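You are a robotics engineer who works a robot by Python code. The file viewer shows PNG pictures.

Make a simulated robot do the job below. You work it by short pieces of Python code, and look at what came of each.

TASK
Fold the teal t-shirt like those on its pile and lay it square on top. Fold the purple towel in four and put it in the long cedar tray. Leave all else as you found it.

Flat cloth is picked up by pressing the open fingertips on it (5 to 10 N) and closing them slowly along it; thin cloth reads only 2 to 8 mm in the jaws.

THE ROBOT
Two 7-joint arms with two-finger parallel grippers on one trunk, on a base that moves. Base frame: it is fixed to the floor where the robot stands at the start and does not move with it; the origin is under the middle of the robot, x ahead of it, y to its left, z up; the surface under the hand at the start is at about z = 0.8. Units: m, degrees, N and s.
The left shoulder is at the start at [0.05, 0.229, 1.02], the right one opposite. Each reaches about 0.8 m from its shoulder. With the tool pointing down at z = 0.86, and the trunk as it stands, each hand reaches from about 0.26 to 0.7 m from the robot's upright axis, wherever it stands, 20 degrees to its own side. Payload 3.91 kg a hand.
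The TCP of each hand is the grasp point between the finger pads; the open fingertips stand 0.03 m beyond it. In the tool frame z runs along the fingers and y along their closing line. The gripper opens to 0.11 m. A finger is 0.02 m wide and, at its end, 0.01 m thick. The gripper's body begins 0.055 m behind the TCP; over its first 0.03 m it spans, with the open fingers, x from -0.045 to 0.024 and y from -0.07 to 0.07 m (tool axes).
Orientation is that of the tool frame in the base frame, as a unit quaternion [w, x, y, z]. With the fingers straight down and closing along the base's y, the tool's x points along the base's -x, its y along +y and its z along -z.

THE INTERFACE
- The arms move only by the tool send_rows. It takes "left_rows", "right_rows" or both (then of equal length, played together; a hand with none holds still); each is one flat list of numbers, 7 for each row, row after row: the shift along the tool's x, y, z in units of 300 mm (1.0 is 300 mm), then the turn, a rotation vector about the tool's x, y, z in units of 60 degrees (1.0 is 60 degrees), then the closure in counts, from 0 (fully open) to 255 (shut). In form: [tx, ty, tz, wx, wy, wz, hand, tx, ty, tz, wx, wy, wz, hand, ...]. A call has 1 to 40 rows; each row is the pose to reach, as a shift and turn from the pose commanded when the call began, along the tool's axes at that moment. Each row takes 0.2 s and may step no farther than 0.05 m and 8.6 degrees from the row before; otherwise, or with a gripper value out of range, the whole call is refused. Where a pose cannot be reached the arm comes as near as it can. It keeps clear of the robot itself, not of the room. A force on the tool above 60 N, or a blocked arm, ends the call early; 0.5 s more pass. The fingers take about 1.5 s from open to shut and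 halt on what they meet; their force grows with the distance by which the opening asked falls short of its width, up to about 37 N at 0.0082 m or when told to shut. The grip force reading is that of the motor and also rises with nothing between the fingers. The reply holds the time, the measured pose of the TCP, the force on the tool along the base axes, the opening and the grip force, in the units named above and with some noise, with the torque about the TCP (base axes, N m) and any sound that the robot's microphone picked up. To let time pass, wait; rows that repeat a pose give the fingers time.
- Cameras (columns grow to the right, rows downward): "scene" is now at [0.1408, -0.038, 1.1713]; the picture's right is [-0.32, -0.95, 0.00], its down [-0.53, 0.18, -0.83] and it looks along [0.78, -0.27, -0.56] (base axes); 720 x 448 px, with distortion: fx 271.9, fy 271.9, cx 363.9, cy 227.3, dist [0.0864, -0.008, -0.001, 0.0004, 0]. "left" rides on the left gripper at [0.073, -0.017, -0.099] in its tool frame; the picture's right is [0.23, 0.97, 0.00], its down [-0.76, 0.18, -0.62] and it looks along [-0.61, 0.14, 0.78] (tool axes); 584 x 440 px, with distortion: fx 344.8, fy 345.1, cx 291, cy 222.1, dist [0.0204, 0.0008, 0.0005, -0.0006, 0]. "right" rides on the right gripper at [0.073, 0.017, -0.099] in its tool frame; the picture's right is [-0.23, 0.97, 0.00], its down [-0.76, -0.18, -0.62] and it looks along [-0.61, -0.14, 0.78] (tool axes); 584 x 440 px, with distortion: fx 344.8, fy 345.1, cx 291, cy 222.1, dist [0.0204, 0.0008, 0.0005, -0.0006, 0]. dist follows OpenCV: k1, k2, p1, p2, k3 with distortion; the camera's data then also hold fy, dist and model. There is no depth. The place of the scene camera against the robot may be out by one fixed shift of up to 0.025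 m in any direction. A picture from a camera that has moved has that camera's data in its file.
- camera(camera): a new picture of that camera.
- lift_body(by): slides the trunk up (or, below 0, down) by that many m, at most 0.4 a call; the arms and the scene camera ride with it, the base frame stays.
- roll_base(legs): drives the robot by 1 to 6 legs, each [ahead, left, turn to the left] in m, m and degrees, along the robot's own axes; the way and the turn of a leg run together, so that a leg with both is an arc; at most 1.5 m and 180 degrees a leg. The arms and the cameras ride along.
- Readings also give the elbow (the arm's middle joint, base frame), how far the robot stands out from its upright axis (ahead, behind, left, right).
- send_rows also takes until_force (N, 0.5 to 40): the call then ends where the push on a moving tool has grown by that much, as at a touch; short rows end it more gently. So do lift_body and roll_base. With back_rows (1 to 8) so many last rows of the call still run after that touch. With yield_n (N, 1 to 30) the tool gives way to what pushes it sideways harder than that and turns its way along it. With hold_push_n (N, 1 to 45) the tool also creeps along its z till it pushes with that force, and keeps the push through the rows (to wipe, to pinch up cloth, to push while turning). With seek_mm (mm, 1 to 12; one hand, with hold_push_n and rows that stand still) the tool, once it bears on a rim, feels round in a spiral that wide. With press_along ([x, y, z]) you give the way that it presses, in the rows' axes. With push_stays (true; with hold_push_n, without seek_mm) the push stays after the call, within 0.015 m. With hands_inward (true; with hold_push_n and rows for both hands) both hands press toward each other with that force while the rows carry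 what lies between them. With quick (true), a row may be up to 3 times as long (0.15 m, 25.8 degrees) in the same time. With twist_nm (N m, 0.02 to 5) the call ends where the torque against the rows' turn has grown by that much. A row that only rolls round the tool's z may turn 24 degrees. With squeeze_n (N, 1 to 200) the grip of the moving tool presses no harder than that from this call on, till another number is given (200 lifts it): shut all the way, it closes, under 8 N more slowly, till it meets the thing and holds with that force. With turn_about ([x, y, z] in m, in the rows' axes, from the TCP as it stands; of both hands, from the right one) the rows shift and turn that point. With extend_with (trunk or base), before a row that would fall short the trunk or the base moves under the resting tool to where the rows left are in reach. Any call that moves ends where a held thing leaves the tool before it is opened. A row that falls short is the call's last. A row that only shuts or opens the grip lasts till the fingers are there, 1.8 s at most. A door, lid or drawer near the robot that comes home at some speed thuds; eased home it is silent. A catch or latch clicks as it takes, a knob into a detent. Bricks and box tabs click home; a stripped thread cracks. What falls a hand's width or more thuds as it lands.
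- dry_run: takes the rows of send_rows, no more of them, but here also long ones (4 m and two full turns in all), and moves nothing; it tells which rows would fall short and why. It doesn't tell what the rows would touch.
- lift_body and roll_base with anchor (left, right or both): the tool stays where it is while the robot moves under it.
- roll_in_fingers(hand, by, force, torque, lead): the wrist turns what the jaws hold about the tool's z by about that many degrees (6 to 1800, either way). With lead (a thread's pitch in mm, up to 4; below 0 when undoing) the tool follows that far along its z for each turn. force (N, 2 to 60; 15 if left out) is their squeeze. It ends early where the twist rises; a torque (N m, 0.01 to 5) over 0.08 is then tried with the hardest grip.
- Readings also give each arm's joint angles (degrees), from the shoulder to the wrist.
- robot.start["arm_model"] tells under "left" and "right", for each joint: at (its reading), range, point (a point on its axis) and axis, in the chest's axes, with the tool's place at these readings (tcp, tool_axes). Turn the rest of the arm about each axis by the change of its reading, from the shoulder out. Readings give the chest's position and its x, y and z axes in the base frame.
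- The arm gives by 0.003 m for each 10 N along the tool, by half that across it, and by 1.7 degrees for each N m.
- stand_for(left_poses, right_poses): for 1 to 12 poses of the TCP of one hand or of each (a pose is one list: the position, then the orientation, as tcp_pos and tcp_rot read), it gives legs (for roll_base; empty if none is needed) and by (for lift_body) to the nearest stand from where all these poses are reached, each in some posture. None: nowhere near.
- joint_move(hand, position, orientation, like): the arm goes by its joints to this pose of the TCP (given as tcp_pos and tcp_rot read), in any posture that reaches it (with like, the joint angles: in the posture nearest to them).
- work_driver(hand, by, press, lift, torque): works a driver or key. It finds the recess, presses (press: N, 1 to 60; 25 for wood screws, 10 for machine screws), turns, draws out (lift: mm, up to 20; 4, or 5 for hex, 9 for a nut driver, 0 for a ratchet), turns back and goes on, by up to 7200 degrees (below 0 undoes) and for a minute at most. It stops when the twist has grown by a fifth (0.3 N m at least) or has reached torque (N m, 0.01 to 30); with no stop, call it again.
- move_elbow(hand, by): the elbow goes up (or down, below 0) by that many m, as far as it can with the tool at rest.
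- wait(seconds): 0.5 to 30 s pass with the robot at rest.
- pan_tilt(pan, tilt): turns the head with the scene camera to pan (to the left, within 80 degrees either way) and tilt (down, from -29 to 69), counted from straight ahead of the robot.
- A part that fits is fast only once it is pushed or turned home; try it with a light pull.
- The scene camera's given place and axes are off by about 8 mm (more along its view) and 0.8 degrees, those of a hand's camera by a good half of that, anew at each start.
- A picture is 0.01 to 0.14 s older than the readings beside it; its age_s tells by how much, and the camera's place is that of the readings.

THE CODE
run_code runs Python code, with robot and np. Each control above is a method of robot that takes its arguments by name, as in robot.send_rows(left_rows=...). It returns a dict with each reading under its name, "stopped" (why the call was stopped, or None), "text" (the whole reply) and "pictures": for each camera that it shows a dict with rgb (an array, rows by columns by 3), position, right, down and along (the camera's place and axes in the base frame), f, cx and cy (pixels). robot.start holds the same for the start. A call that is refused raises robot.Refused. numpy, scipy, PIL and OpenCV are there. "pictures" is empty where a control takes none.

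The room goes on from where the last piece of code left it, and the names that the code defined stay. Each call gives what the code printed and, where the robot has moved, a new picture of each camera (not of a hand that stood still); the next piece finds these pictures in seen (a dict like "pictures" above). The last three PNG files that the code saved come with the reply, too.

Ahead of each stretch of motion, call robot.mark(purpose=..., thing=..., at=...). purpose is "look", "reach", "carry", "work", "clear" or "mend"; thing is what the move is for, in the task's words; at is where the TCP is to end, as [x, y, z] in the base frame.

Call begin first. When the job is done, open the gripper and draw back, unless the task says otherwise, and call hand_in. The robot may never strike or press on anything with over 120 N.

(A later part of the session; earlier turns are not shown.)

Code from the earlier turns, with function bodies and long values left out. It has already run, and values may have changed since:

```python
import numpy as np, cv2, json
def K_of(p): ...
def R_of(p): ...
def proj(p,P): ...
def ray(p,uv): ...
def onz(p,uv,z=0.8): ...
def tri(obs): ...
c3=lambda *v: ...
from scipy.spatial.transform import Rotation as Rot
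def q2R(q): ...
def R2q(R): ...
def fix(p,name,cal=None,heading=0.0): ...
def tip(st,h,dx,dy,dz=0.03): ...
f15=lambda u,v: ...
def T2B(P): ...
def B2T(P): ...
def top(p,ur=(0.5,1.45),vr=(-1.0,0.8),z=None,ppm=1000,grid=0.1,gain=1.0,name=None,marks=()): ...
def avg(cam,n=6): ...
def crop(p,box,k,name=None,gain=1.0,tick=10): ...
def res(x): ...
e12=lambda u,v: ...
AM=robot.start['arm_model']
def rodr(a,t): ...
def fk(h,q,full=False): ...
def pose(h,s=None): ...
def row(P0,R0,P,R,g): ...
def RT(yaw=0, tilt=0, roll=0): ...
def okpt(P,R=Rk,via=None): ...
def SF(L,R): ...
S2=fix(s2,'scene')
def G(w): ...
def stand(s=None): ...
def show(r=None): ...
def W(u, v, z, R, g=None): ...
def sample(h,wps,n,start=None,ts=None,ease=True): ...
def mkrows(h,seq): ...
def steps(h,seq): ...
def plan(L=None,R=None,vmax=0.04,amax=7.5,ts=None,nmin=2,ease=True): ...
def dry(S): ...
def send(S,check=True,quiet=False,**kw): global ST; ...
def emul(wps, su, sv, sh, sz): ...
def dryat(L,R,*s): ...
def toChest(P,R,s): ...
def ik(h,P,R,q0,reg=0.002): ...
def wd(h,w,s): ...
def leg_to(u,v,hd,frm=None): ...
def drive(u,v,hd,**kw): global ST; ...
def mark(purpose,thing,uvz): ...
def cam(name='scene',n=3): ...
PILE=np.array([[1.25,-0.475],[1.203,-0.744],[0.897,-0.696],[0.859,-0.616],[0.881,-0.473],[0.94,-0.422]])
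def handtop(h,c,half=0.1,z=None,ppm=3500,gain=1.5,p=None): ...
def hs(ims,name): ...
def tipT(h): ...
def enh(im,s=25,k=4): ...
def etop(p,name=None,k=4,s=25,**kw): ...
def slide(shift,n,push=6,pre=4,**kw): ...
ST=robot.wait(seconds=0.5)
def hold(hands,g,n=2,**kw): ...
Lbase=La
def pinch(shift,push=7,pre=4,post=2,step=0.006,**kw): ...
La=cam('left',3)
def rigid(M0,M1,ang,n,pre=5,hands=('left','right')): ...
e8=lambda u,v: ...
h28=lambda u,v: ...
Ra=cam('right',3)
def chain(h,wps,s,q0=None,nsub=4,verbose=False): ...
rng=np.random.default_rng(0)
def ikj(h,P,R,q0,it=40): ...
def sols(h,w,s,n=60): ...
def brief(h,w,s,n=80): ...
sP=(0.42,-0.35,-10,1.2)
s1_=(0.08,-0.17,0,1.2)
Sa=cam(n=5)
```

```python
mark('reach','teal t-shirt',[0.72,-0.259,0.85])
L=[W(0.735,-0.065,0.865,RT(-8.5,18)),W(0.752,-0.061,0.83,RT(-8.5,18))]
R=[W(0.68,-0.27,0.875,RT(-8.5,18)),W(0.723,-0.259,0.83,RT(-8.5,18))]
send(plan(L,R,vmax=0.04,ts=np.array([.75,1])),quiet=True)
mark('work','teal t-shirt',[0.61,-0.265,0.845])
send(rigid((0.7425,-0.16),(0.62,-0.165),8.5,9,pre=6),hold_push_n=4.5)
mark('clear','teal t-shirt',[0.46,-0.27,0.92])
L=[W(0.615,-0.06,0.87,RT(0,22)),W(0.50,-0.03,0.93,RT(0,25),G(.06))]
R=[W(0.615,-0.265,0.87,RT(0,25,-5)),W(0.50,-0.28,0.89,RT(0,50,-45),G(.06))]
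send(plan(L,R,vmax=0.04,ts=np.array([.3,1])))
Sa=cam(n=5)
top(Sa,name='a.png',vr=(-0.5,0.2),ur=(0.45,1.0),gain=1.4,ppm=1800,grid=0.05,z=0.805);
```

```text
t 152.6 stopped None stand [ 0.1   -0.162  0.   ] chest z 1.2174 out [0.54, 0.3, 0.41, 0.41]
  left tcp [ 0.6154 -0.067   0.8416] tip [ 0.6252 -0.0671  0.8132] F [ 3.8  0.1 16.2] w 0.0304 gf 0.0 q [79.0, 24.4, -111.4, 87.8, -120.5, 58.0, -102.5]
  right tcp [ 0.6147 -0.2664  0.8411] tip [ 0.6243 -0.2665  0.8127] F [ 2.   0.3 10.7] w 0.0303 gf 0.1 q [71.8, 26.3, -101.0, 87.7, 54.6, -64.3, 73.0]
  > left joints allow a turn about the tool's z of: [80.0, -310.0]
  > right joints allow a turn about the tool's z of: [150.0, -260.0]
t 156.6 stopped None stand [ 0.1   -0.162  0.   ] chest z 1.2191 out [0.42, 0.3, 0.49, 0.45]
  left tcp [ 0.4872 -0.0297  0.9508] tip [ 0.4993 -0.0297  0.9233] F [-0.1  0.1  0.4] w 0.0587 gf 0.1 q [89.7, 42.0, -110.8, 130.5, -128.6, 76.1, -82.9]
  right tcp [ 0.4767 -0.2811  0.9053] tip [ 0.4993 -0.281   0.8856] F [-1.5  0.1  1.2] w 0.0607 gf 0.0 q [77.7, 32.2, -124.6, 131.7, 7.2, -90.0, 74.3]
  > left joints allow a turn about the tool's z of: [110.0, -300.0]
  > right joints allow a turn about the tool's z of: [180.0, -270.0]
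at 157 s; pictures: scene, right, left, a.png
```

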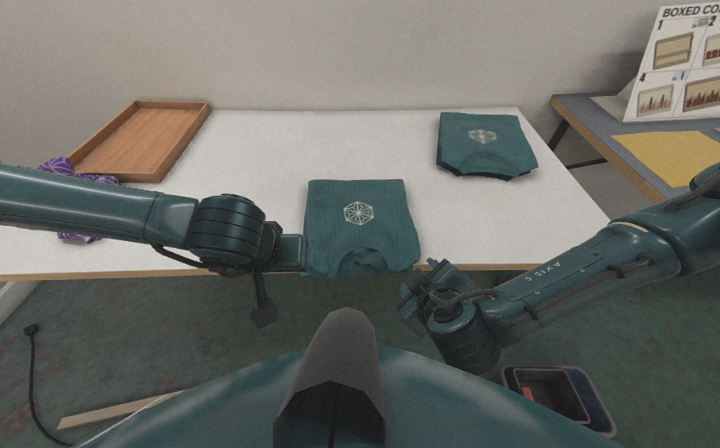

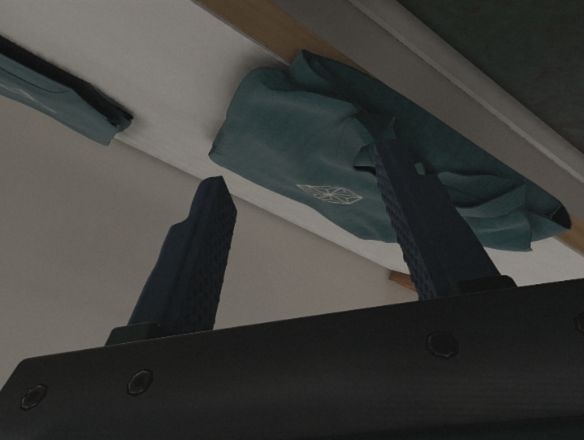

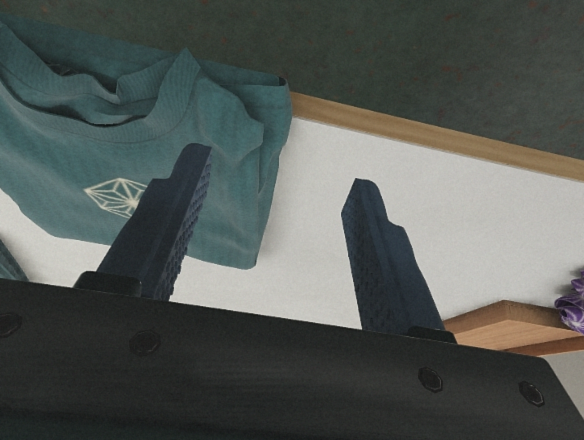

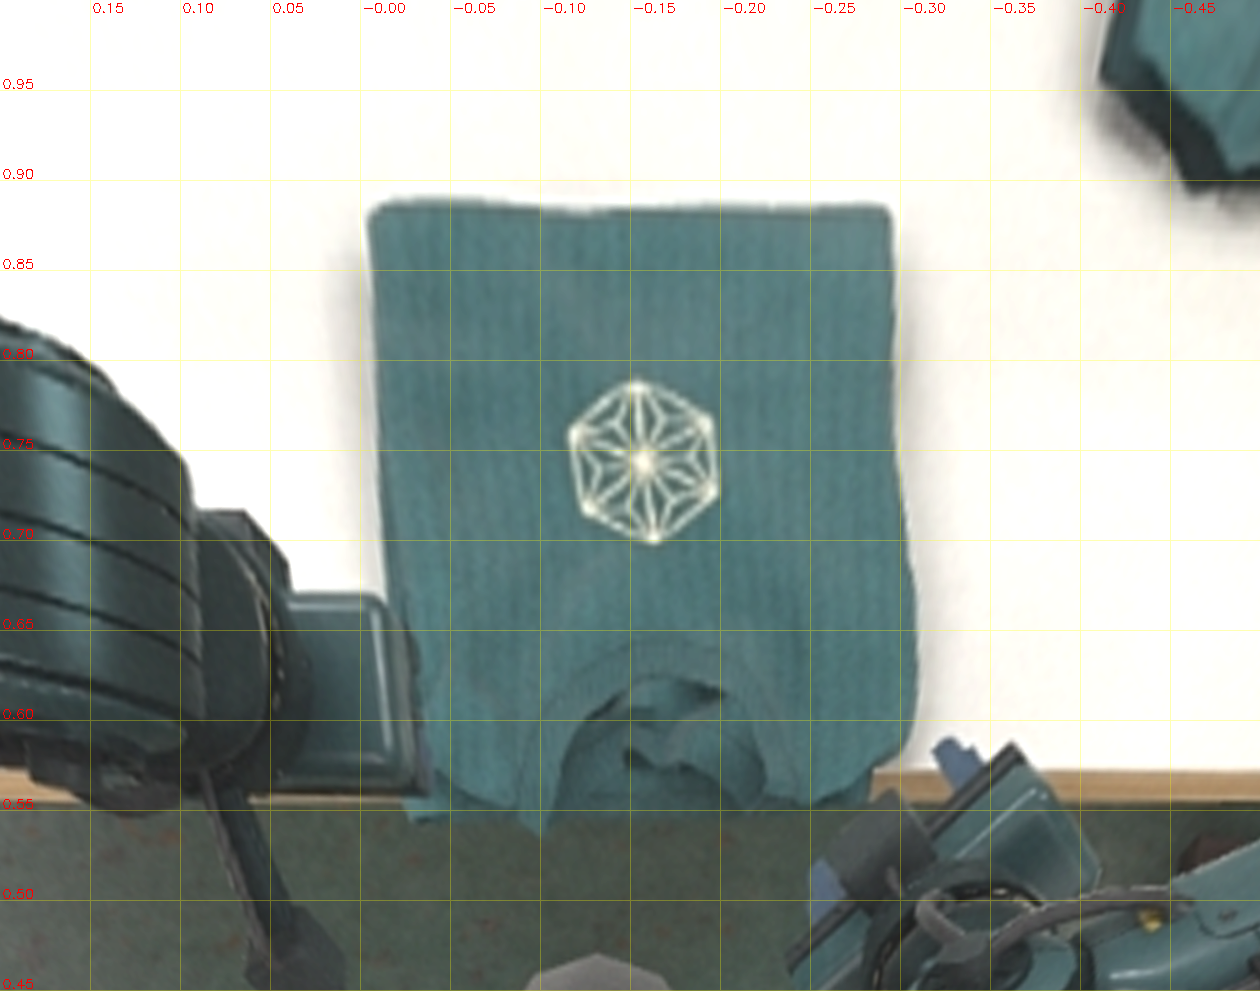

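```python
def cur_s(): su,sv,sh=stand(); return (su,sv,sh,ST['chest position'][2])
def fromChest(P,s):
    su,sv,sh,sz=s; return Rot.from_euler('z',sh,degrees=True).apply(P)+[su,sv,sz]
def jpath(h,q1,n=11):
    q0=np.array(ST[h+'_joint angles']); s=cur_s()
    for t in np.linspace(0,1,n):
        P,R,pts,ax=fk(h,q0+(q1-q0)*t,True); print(round(t,1),'tip',fromChest(P+0.03*R[:,2],s).round(3),'wrist',fromChest(pts[5],s).round(2))
s=cur_s()
for tgt,like in [(W(0.485,-0.065,0.80,RT(0,86,90)),[45,22,-120,100,-45,-105,40]),(W(0.485,-0.065,0.80,RT(0,86,90)),[15,30,-80,100,-75,-80,25])]:
    P,R=toChest(tgt[0],tgt[1],s); q1,ok=ikj('left',P,R,like); print(q1.round(),ok); jpath('left',q1)
print(dry(plan([W(0.48,-0.05,0.86,RT(0,60,45)),W(0.485,-0.065,0.80,RT(0,86,90))],None)))
print(dry(plan(None,[W(0.485,-0.255,0.795,RT(0,86,-90))])))
```

```text
[  43.   21. -126.   95.  -47. -105.   36.] True
0.0 tip [ 0.498 -0.026  0.923] wrist [ 0.41 -0.03  1.12]
0.1 tip [ 0.449 -0.088  0.883] wrist [ 0.41 -0.03  1.09]
0.2 tip [ 0.405 -0.148  0.869] wrist [ 0.41 -0.04  1.06]
0.3 tip [ 0.379 -0.201  0.875] wrist [ 0.41 -0.04  1.02]
0.4 tip [ 0.377 -0.24   0.89 ] wrist [ 0.4  -0.05  0.99]
0.5 tip [ 0.398 -0.262  0.901] wrist [ 0.38 -0.05  0.96]
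0.6 tip [ 0.433 -0.262  0.9  ] wrist [ 0.37 -0.05  0.92]
0.7 tip [ 0.471 -0.238  0.884] wrist [ 0.35 -0.06  0.89]
0.8 tip [ 0.497 -0.193  0.856] wrist [ 0.32 -0.06  0.87]
0.9 tip [ 0.503 -0.133  0.825] wrist [ 0.3  -0.06  0.84]
1.0 tip [ 0.485 -0.065  0.8  ] wrist [ 0.27 -0.07  0.82]
[ 12.  29. -84.  95. -75. -78.  21.] True
0.0 tip [ 0.498 -0.026  0.923] wrist [ 0.41 -0.03  1.12]
0.1 tip [ 0.46  -0.091  0.888] wrist [ 0.41 -0.03  1.1 ]
0.2 tip [ 0.425 -0.153  0.877] wrist [ 0.41 -0.04  1.07]
0.3 tip [ 0.403 -0.208  0.885] wrist [ 0.41 -0.05  1.03]
0.4 tip [ 0.399 -0.248  0.903] wrist [ 0.4  -0.05  1.  ]
0.5 tip [ 0.415 -0.269  0.921] wrist [ 0.39 -0.06  0.97]
0.6 tip [ 0.445 -0.268  0.929] wrist [ 0.38 -0.06  0.94]
0.7 tip [ 0.478 -0.245  0.92 ] wrist [ 0.36 -0.06  0.9 ]
0.8 tip [ 0.504 -0.199  0.892] wrist [ 0.33 -0.06  0.87]
0.9 tip [ 0.509 -0.137  0.849] wrist [ 0.3  -0.06  0.84]
1.0 tip [ 0.485 -0.065  0.8  ] wrist [ 0.27 -0.07  0.82]
left hand would fall short: row 11, 12, 13, 14, 15, 16, 17, 18, 19, 20, 21, 22, 23 (row 11: joint 3, 5 at its end (1 is at the shoulder); short by 0.008 m and 5.0 degrees; the last pose is in reach with the trunk moved by -0.05 m; with extend_with the robot looks for a place from which the rows are in reach)
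every row is in reach
at 157 s; pictures: scene
```

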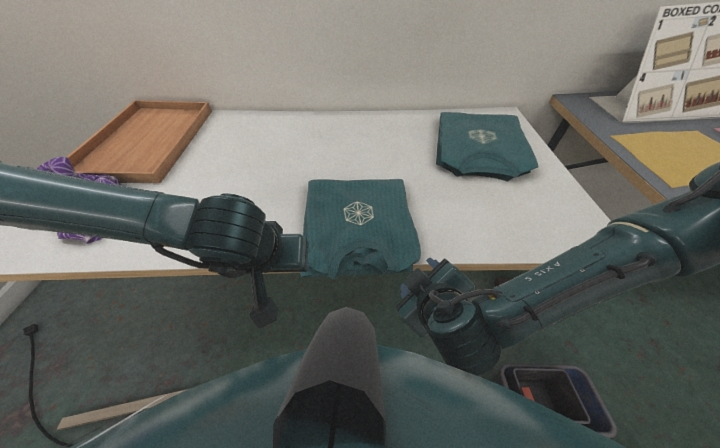

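```python
mark('reach','teal t-shirt',[0.48,-0.255,0.795])
send(plan(None,[W(0.485,-0.38,0.795,RT(0,86,-90),G(.105))]),quiet=True)
tgt=W(0.485,-0.02,0.805,RT(0,86,90)); P,R=toChest(tgt[0],tgt[1],cur_s()); q1,ok=ikj('left',P,R,[30,25,-100,100,-60,-90,30])
ST=robot.joint_move(hand='left',position=[float(x) for x in tgt[0]],orientation=R2q(tgt[1]),like=[float(x) for x in q1]); show()
send(plan([W(0.515,-0.07,0.793,RT(0,88,90),G(.105))],[W(0.515,-0.255,0.793,RT(0,88,-90),G(.105))],vmax=0.03))
La=cam('left',3); Ra=cam('right',3); Sa=cam()
hs([crop(La,(0,0,584,330),1.6,gain=1.5),crop(Ra,(0,0,584,330),1.6,gain=2.2)],'a.png')
```

```text
t 163.9 stopped None stand [ 0.1   -0.162  0.   ] chest z 1.2182 out [0.39, 0.3, 0.46, 0.49]
  left tcp [ 0.4547 -0.0196  0.8069] tip [ 0.4846 -0.0197  0.8049] F [-0.9  0.3  0.9] w 0.0587 gf 0.1 q [25.2, 36.9, -102.0, 100.0, -66.4, -87.9, 29.0]
  right tcp [ 0.4554 -0.3799  0.7971] tip [ 0.4854 -0.38    0.7952] F [-3.   0.2  1.3] w 0.1032 gf 0.1 q [41.8, 40.5, -125.7, 99.4, -57.7, -97.0, 43.8]
t 166.2 stopped None stand [ 0.1   -0.162  0.   ] chest z 1.2181 out [0.42, 0.3, 0.42, 0.4]
  left tcp [ 0.4848 -0.0699  0.7948] tip [ 0.5148 -0.0698  0.7935] F [-0.9  0.4  0.9] w 0.1049 gf 0.1 q [25.8, 26.6, -99.1, 89.9, -64.8, -86.3, 27.8]
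  right tcp [ 0.4855 -0.2556  0.7937] tip [ 0.5154 -0.2557  0.7925] F [-3.1 -0.1  1.2] w 0.1032 gf 0.1 q [35.9, 23.0, -113.5, 89.0, -55.2, -94.7, 32.6]
  > left joints allow a turn about the tool's z of: [220.0, -150.0]
  > right joints allow a turn about the tool's z of: [140.0, -220.0]
at 166 s; pictures: scene, right, left, a.png
```

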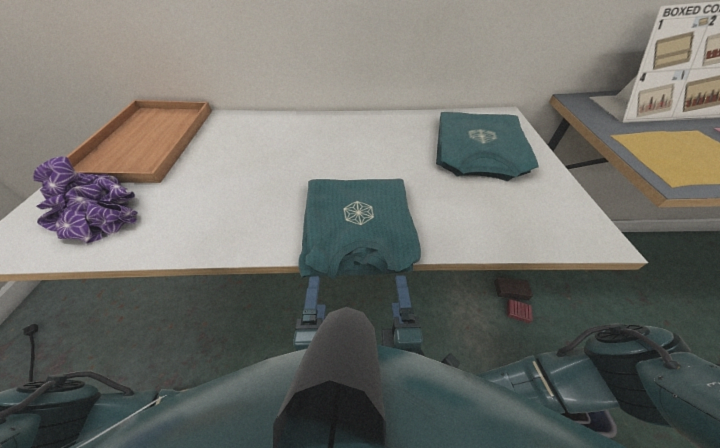

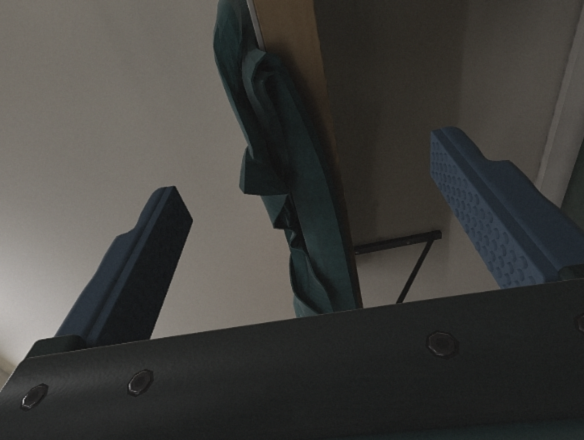

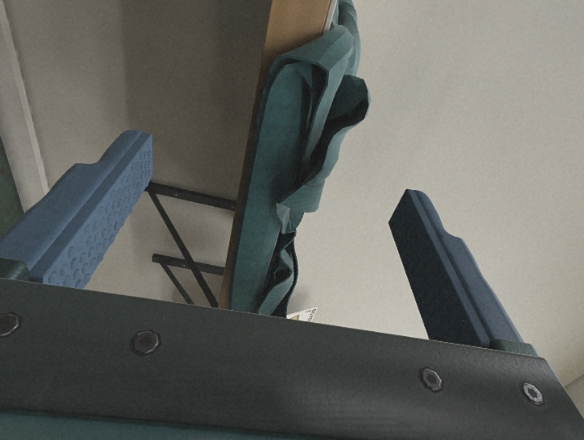

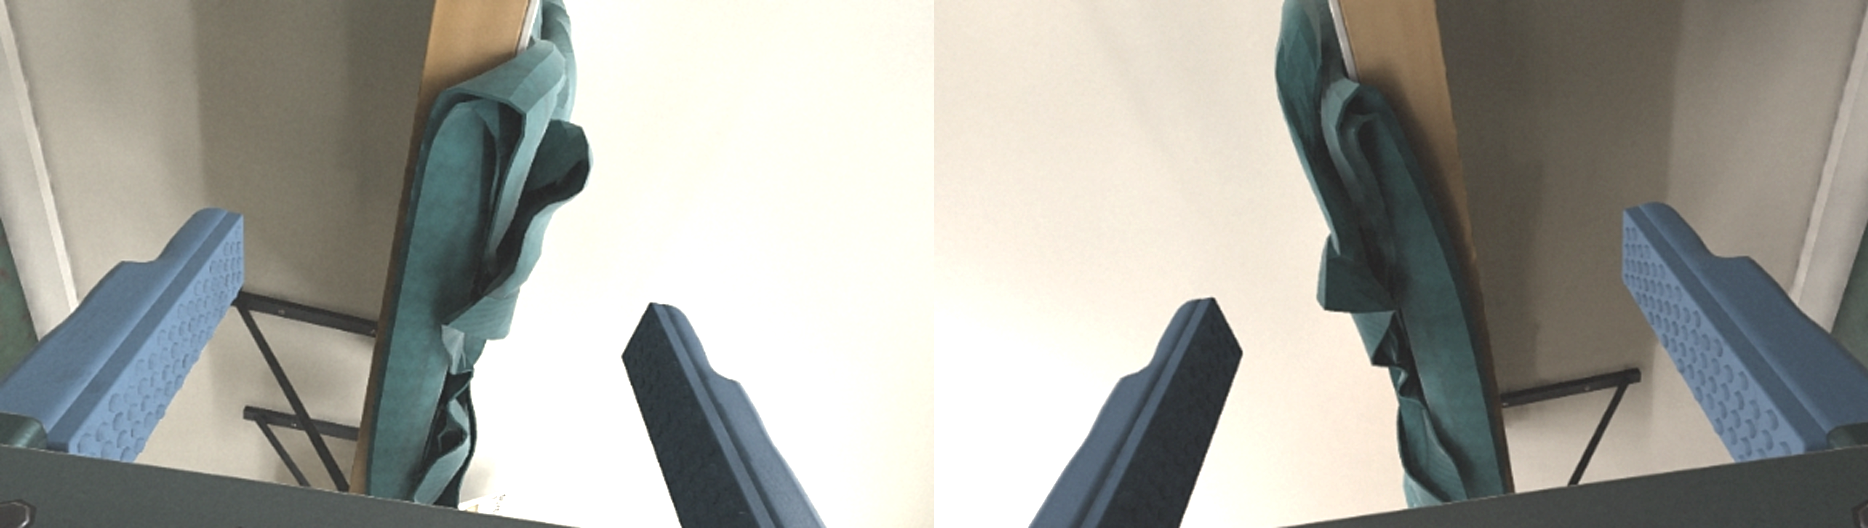

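```python
mark('reach','teal t-shirt',[0.539,-0.253,0.807])
def sand(v,rl): 
    o=RT(0,88,rl); return [W(0.60,v,0.788,o),W(0.601,v,0.7595,o),W(0.568,v,0.7595,o)]
send(plan(sand(-0.07,90),sand(-0.253,-90),vmax=0.02,ts=np.array([2,3,4.2]),ease=False))
S={}
for h,v,rl in(('left',-0.07,90),('right',-0.253,-90)):
    o=RT(0,88,rl); ws=np.linspace(0.105,0.02,9)[1:]
    S[h]=[W(0.568,v,0.8135-w/2,o,G(w)) for w in ws]+[W(0.568,v,0.808,o,255)]*3
send(S,squeeze_n=30)
La=cam('left',3); Ra=cam('right',3); Sa=cam()
hs([crop(La,(0,0,584,330),1.6,gain=1.5),crop(Ra,(0,0,584,330),1.6,gain=2.2)],'a.png')
top(Sa,name='b.png',vr=(-0.5,0.2),ur=(0.45,1.0),gain=1.4,ppm=1800,grid=0.05,z=0.812);
```

```text
t 169.8 stopped None stand [ 0.1   -0.162  0.   ] chest z 1.2186 out [0.47, 0.3, 0.39, 0.38]
  left tcp [ 0.5384 -0.07    0.7601] tip [ 0.5684 -0.0698  0.7591] F [-0.7  0.3  1.1] w 0.1049 gf 0.3 q [27.9, 20.8, -97.1, 73.9, -63.9, -79.1, 36.0]
  right tcp [ 0.538  -0.2539  0.7609] tip [ 0.568  -0.2537  0.7598] F [-3.   0.   1.3] w 0.1032 gf 0.0 q [37.0, 18.0, -112.1, 73.9, -52.9, -86.2, 40.2]
  > left joints allow a turn about the tool's z of: [230.0, -140.0]
  > right joints allow a turn about the tool's z of: [140.0, -230.0]
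t 173.4 stopped None stand [ 0.1   -0.162  0.   ] chest z 1.2184 out [0.47, 0.3, 0.41, 0.4]
  left tcp [ 0.5387 -0.0701  0.809 ] tip [ 0.5687 -0.0704  0.808 ] F [-0.6  0.2  0.7] w 0.0088 gf 10.2 q [31.0, 26.2, -96.9, 87.5, -61.1, -80.5, 28.1]
  right tcp [ 0.538  -0.2525  0.8089] tip [ 0.568  -0.2525  0.8079] F [-3.1  0.1  1.6] w 0.006 gf 12.8 q [40.1, 22.7, -110.0, 86.8, -51.8, -88.7, 32.8]
  > left joints allow a turn about the tool's z of: [220.0, -150.0]
  > right joints allow a turn about the tool's z of: [150.0, -220.0]
at 174 s; pictures: scene, right, left, a.png, b.png
```

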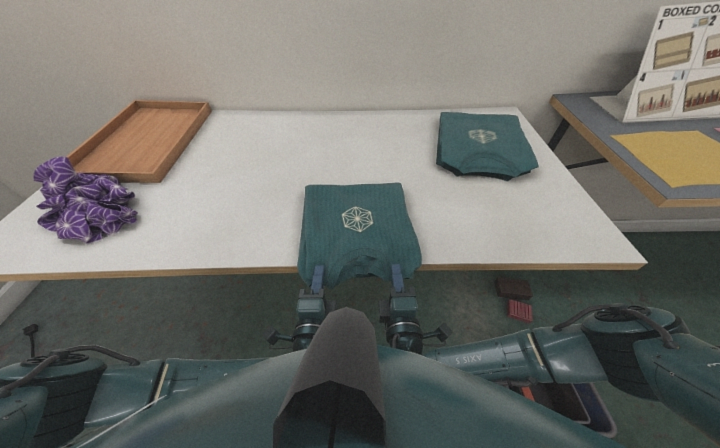

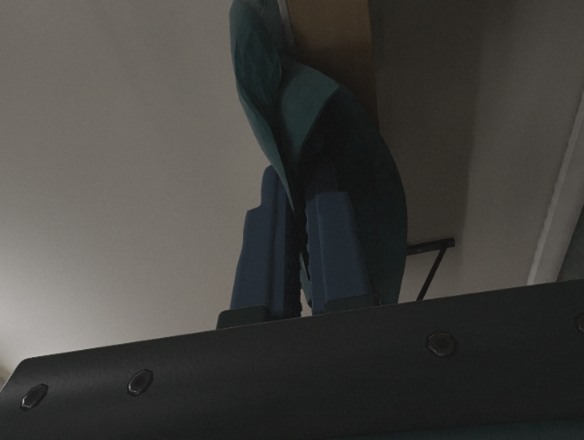

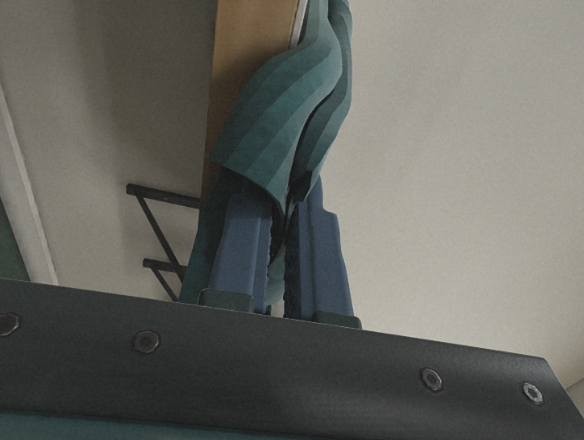

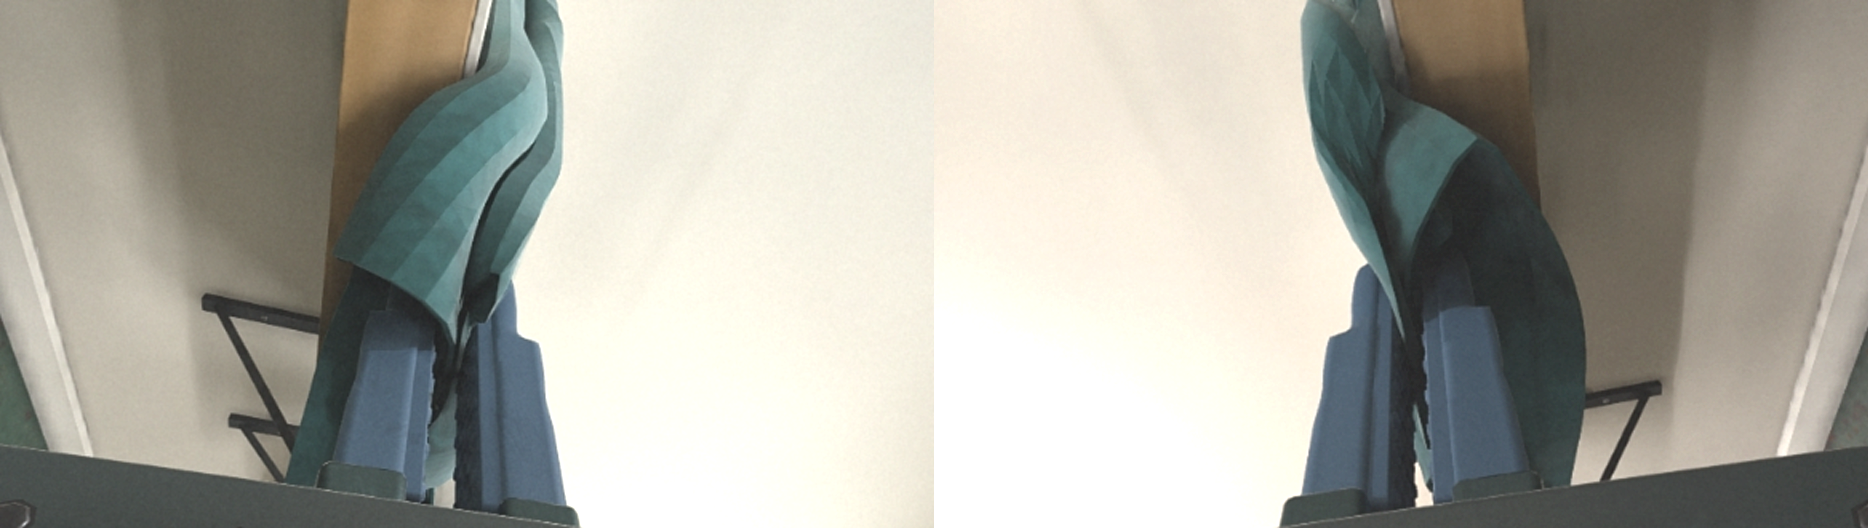

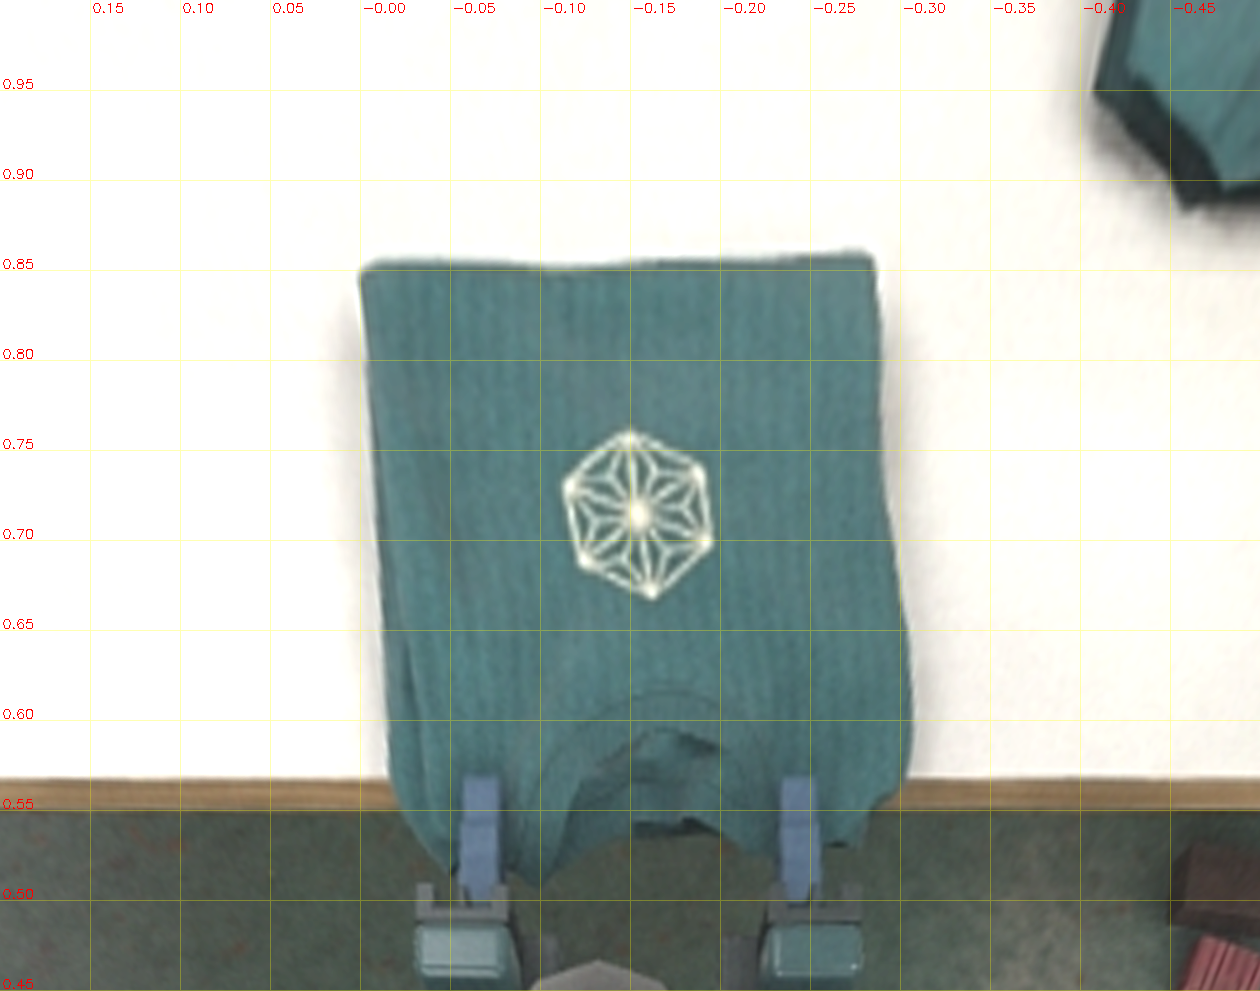

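```python
crop(Sa,(470,330,650,448),7,'a.png',gain=2)
Sm=fix(seen['scene'],'scene',heading=ST['robot x, y, heading'][2])
print('bin rim, near-left and far-left at z .12/.2',B2T(onz(S2,[(537,352),(556,392)],0.12)).round(3),B2T(onz(S2,[(537,352),(556,392)],0.2)).round(3))
aP=np.array([np.cos(np.radians(-10)),np.sin(np.radians(-10))]); bP=np.array([-aP[1],aP[0]]); FP=np.array([1.2265,-0.61])
def pair(d,z,tilt,half=0.091,lat=0.0,yaw=-10,g=None):
    c=FP+d*aP+lat*bP; b=np.array([-np.sin(np.radians(yaw)),np.cos(np.radians(yaw))])
    return W(*(c+half*b),z,RT(yaw,tilt,90),g),W(*(c-half*b),z,RT(yaw,tilt,-90),g)
for s in [(0.42,-0.35,-12,1.14),(0.425,-0.35,-14,1.14),(0.425,-0.35,-14,1.18)]:
    ws=[pair(-0.1,1.17,85),pair(-0.01,1.12,88),pair(-0.12,1.0,75),pair(-0.29,0.845,60)]
    print(s,[wd('left',w[0],s) for w in ws],dryat([w[0] for w in ws],[w[1] for w in ws],*s))
```

```text
bin rim, near-left and far-left at z .12/.2 [[ 0.489 -0.705  0.12 ]
 [ 0.352 -0.711  0.12 ]] [[ 0.465 -0.659  0.2  ]
 [ 0.337 -0.665  0.2  ]]
(0.42, -0.35, -12, 1.14) [0.529, 0.607, 0.522, 0.434] every row is in reach
(0.425, -0.35, -14, 1.14) [0.517, 0.594, 0.51, 0.424] every row is in reach
(0.425, -0.35, -14, 1.18) [0.515, 0.597, 0.518, 0.443] every row is in reach
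at 174 s; pictures: scene, a.png
```

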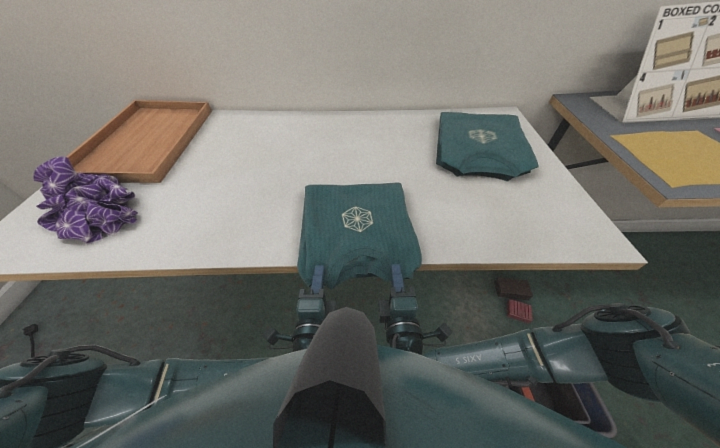

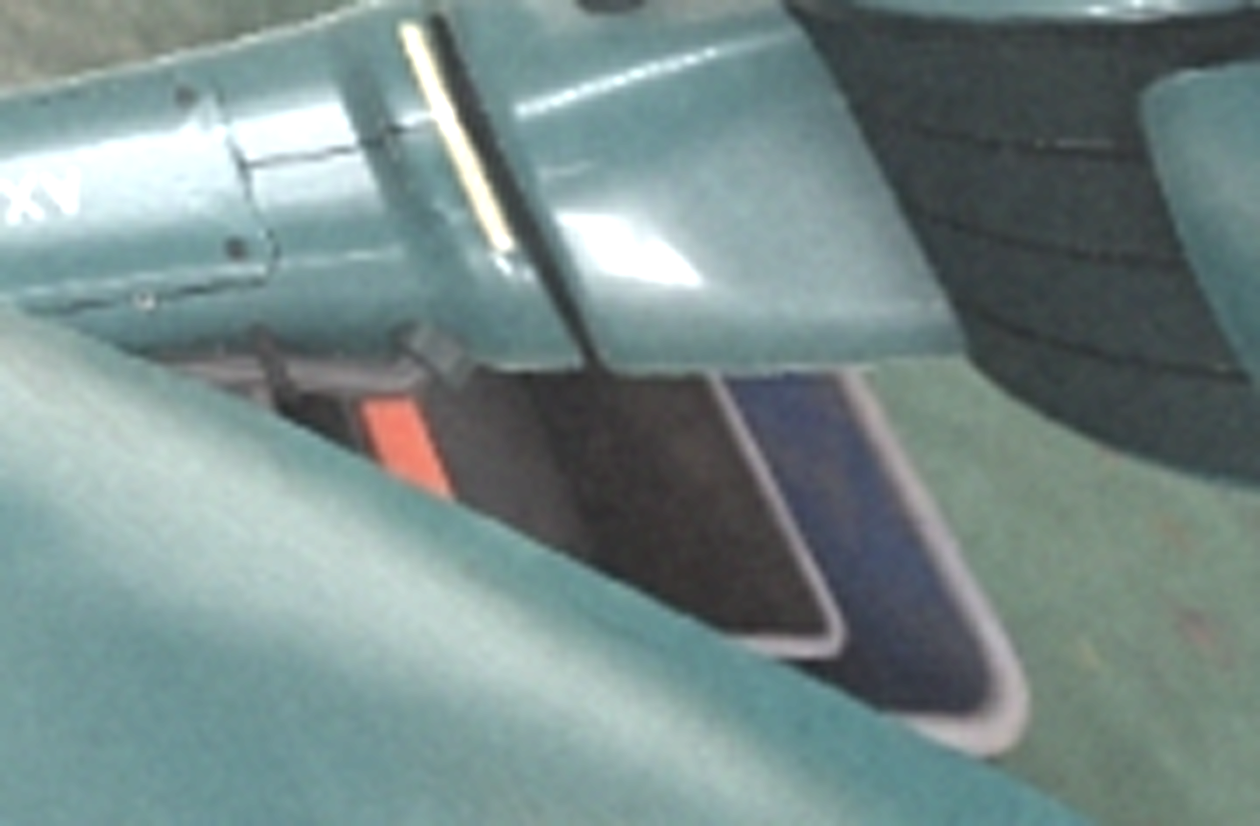

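```python
for z in (0.12,0.16,0.2): print(z,B2T(onz(S2,[(537,352)],z)).round(3),B2T(onz(Sa,[(502,375)],z)).round(3))
hold(('left','right'),255,1,squeeze_n=35)
mark('carry','teal t-shirt',[0.69,-0.252,1.23])
def pr(u,z,t): return W(u,-0.07,z,RT(0,t,90)),W(u,-0.2525,z,RT(0,t,-90))
ws=[pr(0.572,0.87,85),pr(0.62,0.98,75),pr(0.69,1.10,72),pr(0.72,1.23,78)]
send(plan([w[0] for w in ws],[w[1] for w in ws],vmax=0.03))
Sa=cam(); crop(Sa,(240,40,480,300),4,'a.png',gain=1.5);
```

```text
0.12 [[ 0.489 -0.705  0.12 ]] [[ 0.502 -0.709  0.12 ]]
0.16 [[ 0.477 -0.682  0.16 ]] [[ 0.493 -0.691  0.16 ]]
0.2 [[ 0.465 -0.659  0.2  ]] [[ 0.483 -0.674  0.2  ]]
t 174.4 stopped None stand [ 0.1   -0.162  0.   ] chest z 1.2184 out [0.47, 0.3, 0.41, 0.4]
  left tcp [ 0.5379 -0.0702  0.8088] tip [ 0.5679 -0.0706  0.8078] F [-0.4 -0.   0.8] w 0.0077 gf 29.3 q [30.9, 26.3, -96.9, 87.6, -61.1, -80.5, 28.0]
  right tcp [ 0.5381 -0.2524  0.8091] tip [ 0.5681 -0.2525  0.8081] F [-3.   0.   1.6] w 0.0053 gf 35.9 q [40.2, 22.7, -110.0, 86.9, -51.7, -88.7, 32.7]
  > left joints allow a turn about the tool's z of: [220.0, -150.0]
  > right joints allow a turn about the tool's z of: [150.0, -220.0]
t 179.8 stopped None stand [ 0.1   -0.162  0.   ] chest z 1.2178 out [0.62, 0.3, 0.43, 0.43]
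  left tcp [ 0.6909 -0.0674  1.2371] tip [ 0.7202 -0.0673  1.2308] F [-0.7 -0.1 -0.1] w 0.0077 gf 29.3 q [76.5, 28.9, -63.0, 110.1, 11.2, -83.8, -25.1]
  right tcp [ 0.6894 -0.2521  1.2361] tip [ 0.7187 -0.252   1.2299] F [-2.8  0.2  0.6] w 0.0053 gf 36.3 q [87.2, 30.6, -76.0, 109.5, 16.2, -81.8, -14.8]
  > left joints allow a turn about the tool's z of: [210.0, -190.0]
  > right joints allow a turn about the tool's z of: [220.0, -210.0]
at 180 s; pictures: scene, right, left, a.png
```

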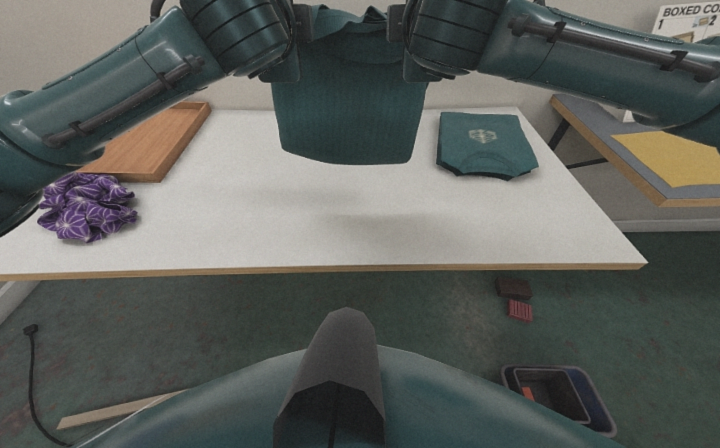

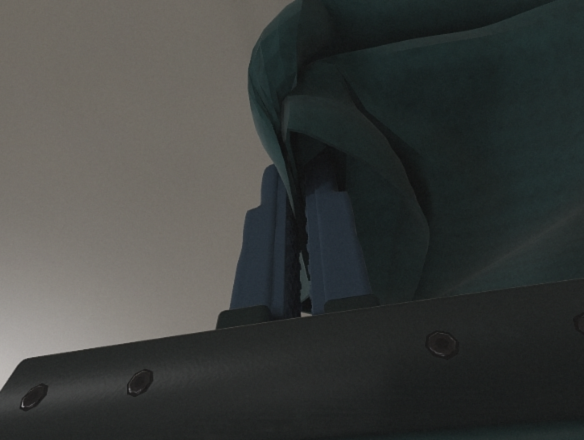

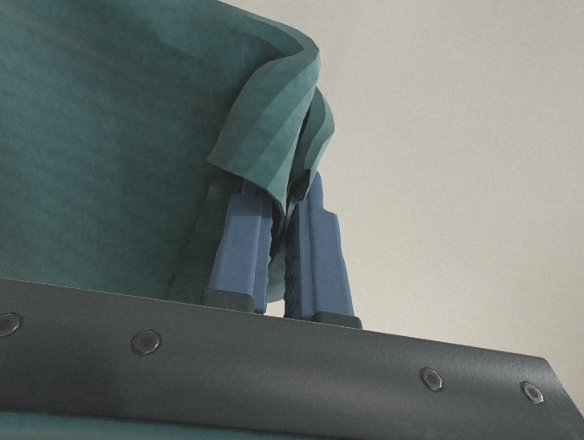

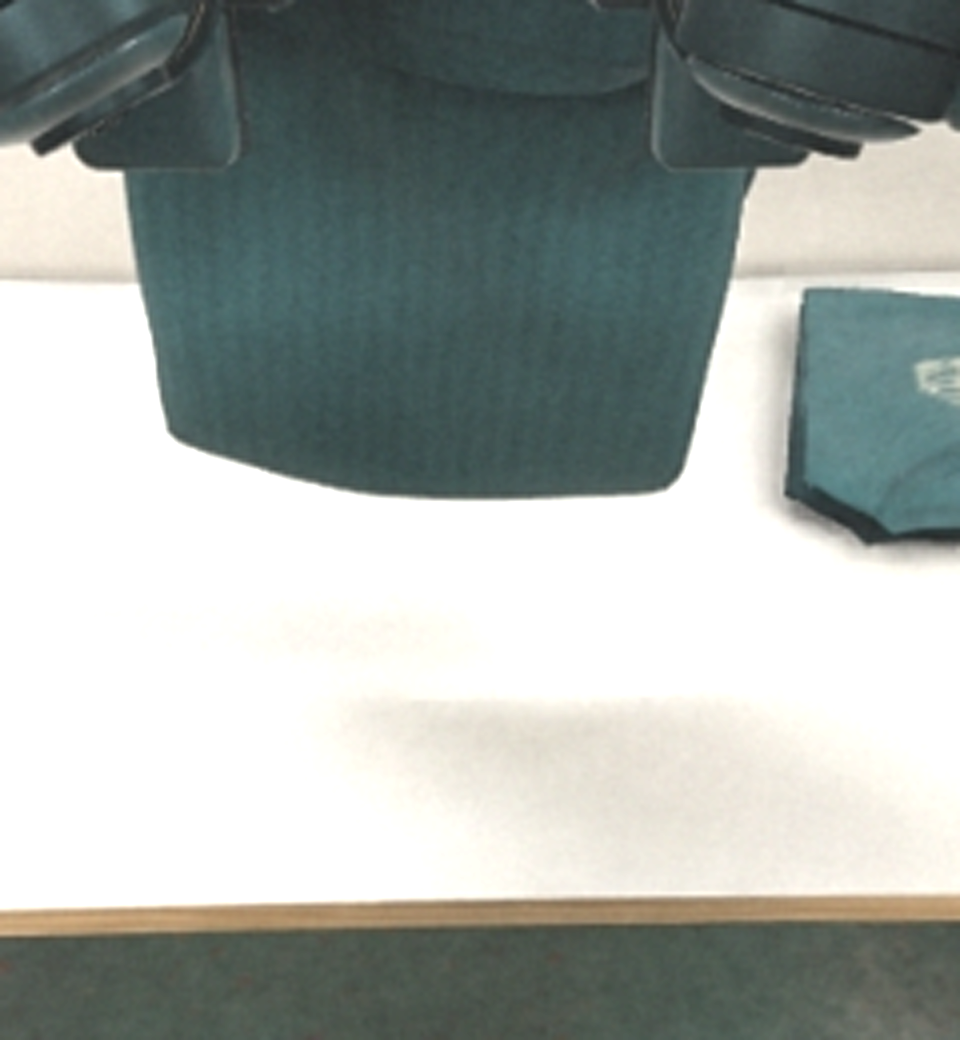

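```python
print(B2T(onz(Sa,[(282.5,148),(340,164),(409,161)],0.95)).round(3))
mark('carry','teal t-shirt',[1.17,-0.69,1.15])
ST=robot.lift_body(by=-0.06)
drive(0.42,-0.375,-12)
Sa=cam(n=5)
top(Sa,name='a.png',vr=(-0.85,-0.3),ur=(0.75,1.35),gain=1.4,ppm=1800,grid=0.05,z=0.827,marks=PILE);
```

```text
[[ 0.832  0.03   0.95 ]
 [ 0.764 -0.117  0.95 ]
 [ 0.771 -0.283  0.95 ]]
t 184.5 stopped None stand [  0.427  -0.377 -12.3  ] chest z 1.1604 out [0.62, 0.3, 0.43, 0.43]
  left tcp [ 1.0257 -0.4117  1.1754] tip [ 1.0544 -0.4177  1.1691] F [-0.4 -0.1 -0.2] w 0.0077 gf 29.4 q [76.2, 28.9, -63.2, 110.2, 10.9, -83.8, -24.8]
  right tcp [ 0.986  -0.5914  1.1748] tip [ 1.0147 -0.5975  1.1686] F [-2.4  0.4  0.8] w 0.0053 gf 35.6 q [86.9, 30.6, -76.1, 109.6, 15.8, -81.7, -14.7]
at 187 s; pictures: scene, right, left, a.png
```

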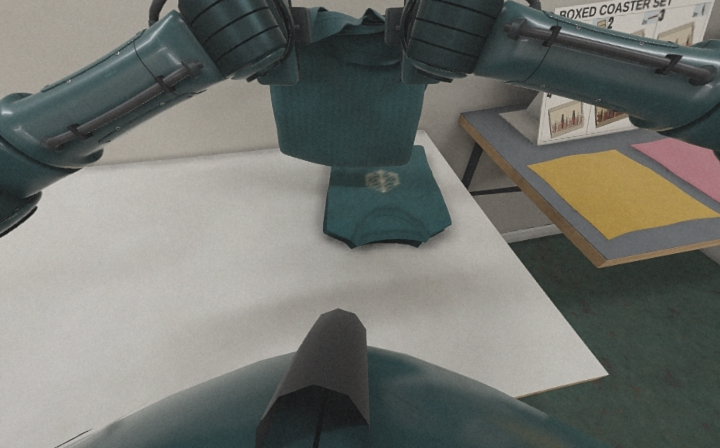

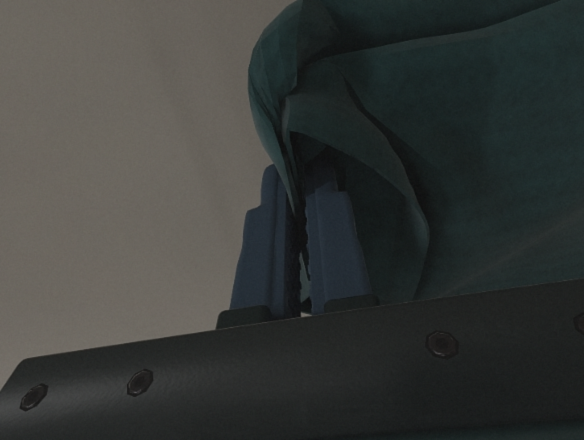

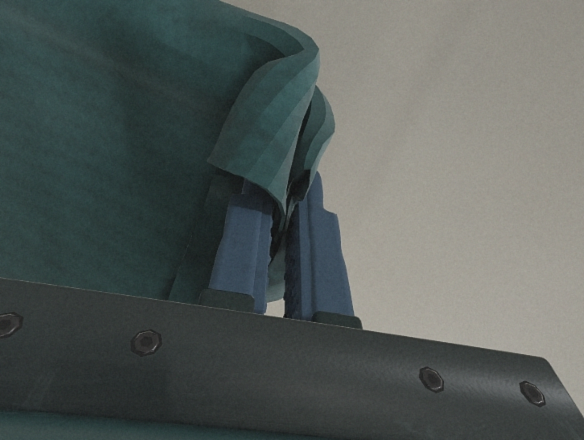

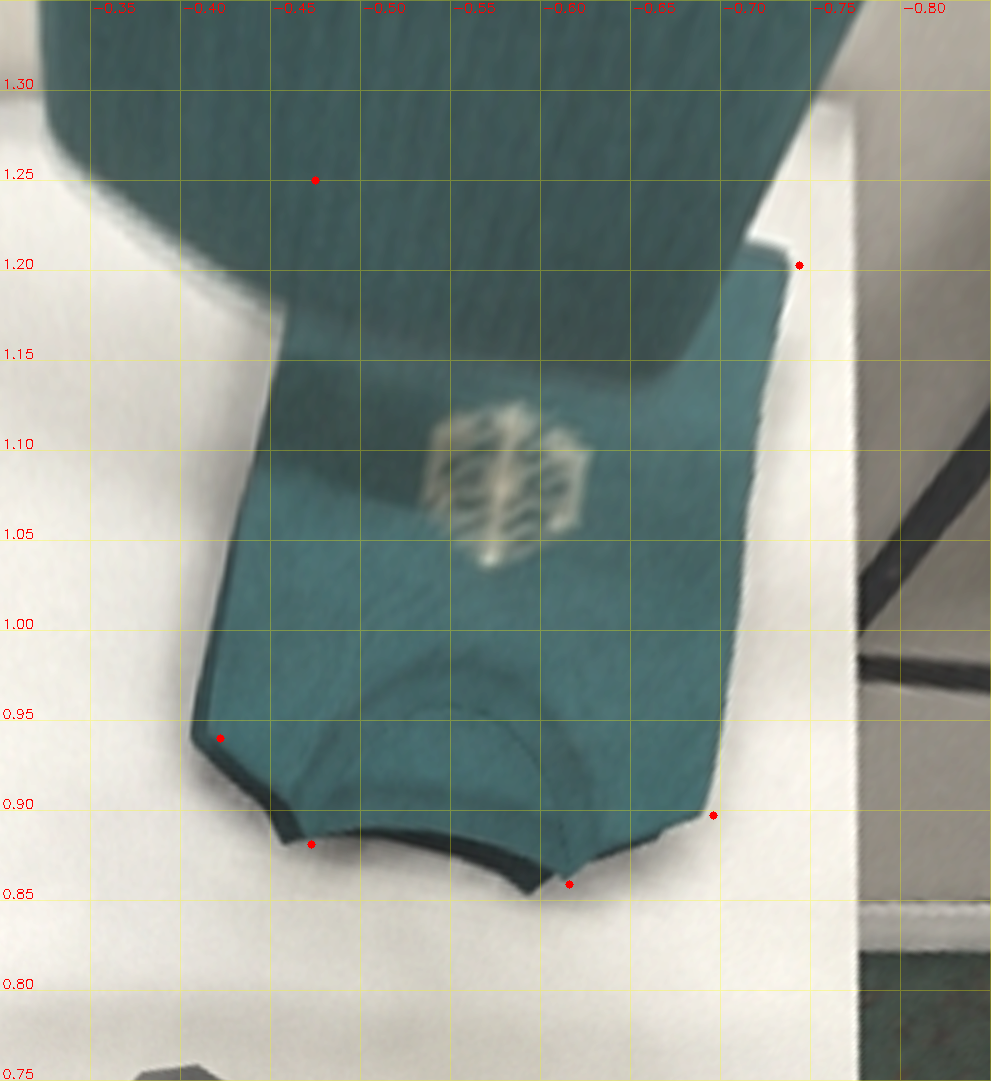

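```python
ws=[pair(-0.09,1.165,80,0.092,-0.012,-12.5),pair(-0.032,1.135,82,0.092,-0.014,-12.5),pair(-0.04,1.10,80,0.092,-0.014,-12.5),pair(-0.10,1.05,75,0.092,-0.011,-12.5),pair(-0.195,0.96,68,0.092,-0.004,-12.5),pair(-0.262,0.885,62,0.092,0.002,-12.5)]
S=plan([w[0] for w in ws],[w[1] for w in ws],vmax=0.028); print(len(S['left']))
mark('carry','teal t-shirt',[0.90,-0.645,0.865])
send(S)
Sa=cam(n=5)
top(Sa,name='a.png',vr=(-0.85,-0.3),ur=(0.75,1.35),gain=1.4,ppm=1800,grid=0.05,z=0.845,marks=PILE+[0.004,0.006]);
```

```text
34
t 193.9 stopped None stand [  0.427  -0.377 -12.3  ] chest z 1.1608 out [0.57, 0.3, 0.38, 0.48]
  left tcp [ 0.962  -0.4654  0.9006] tip [ 0.9879 -0.4712  0.8866] F [-0.2 -0.1  0.6] w 0.0075 gf 28.9 q [51.0, 20.4, -77.4, 102.0, -6.8, -79.6, -10.5]
  right tcp [ 0.9223 -0.6454  0.9003] tip [ 0.9482 -0.6511  0.8863] F [-1.8  0.5  1.2] w 0.0053 gf 35.9 q [57.1, 42.9, -84.2, 112.5, -1.1, -69.5, -3.7]
  > left joints allow a turn about the tool's z of: [220.0, -150.0]
  > right joints allow a turn about the tool's z of: [230.0, -220.0]
at 197 s; pictures: scene, right, left, a.png
```

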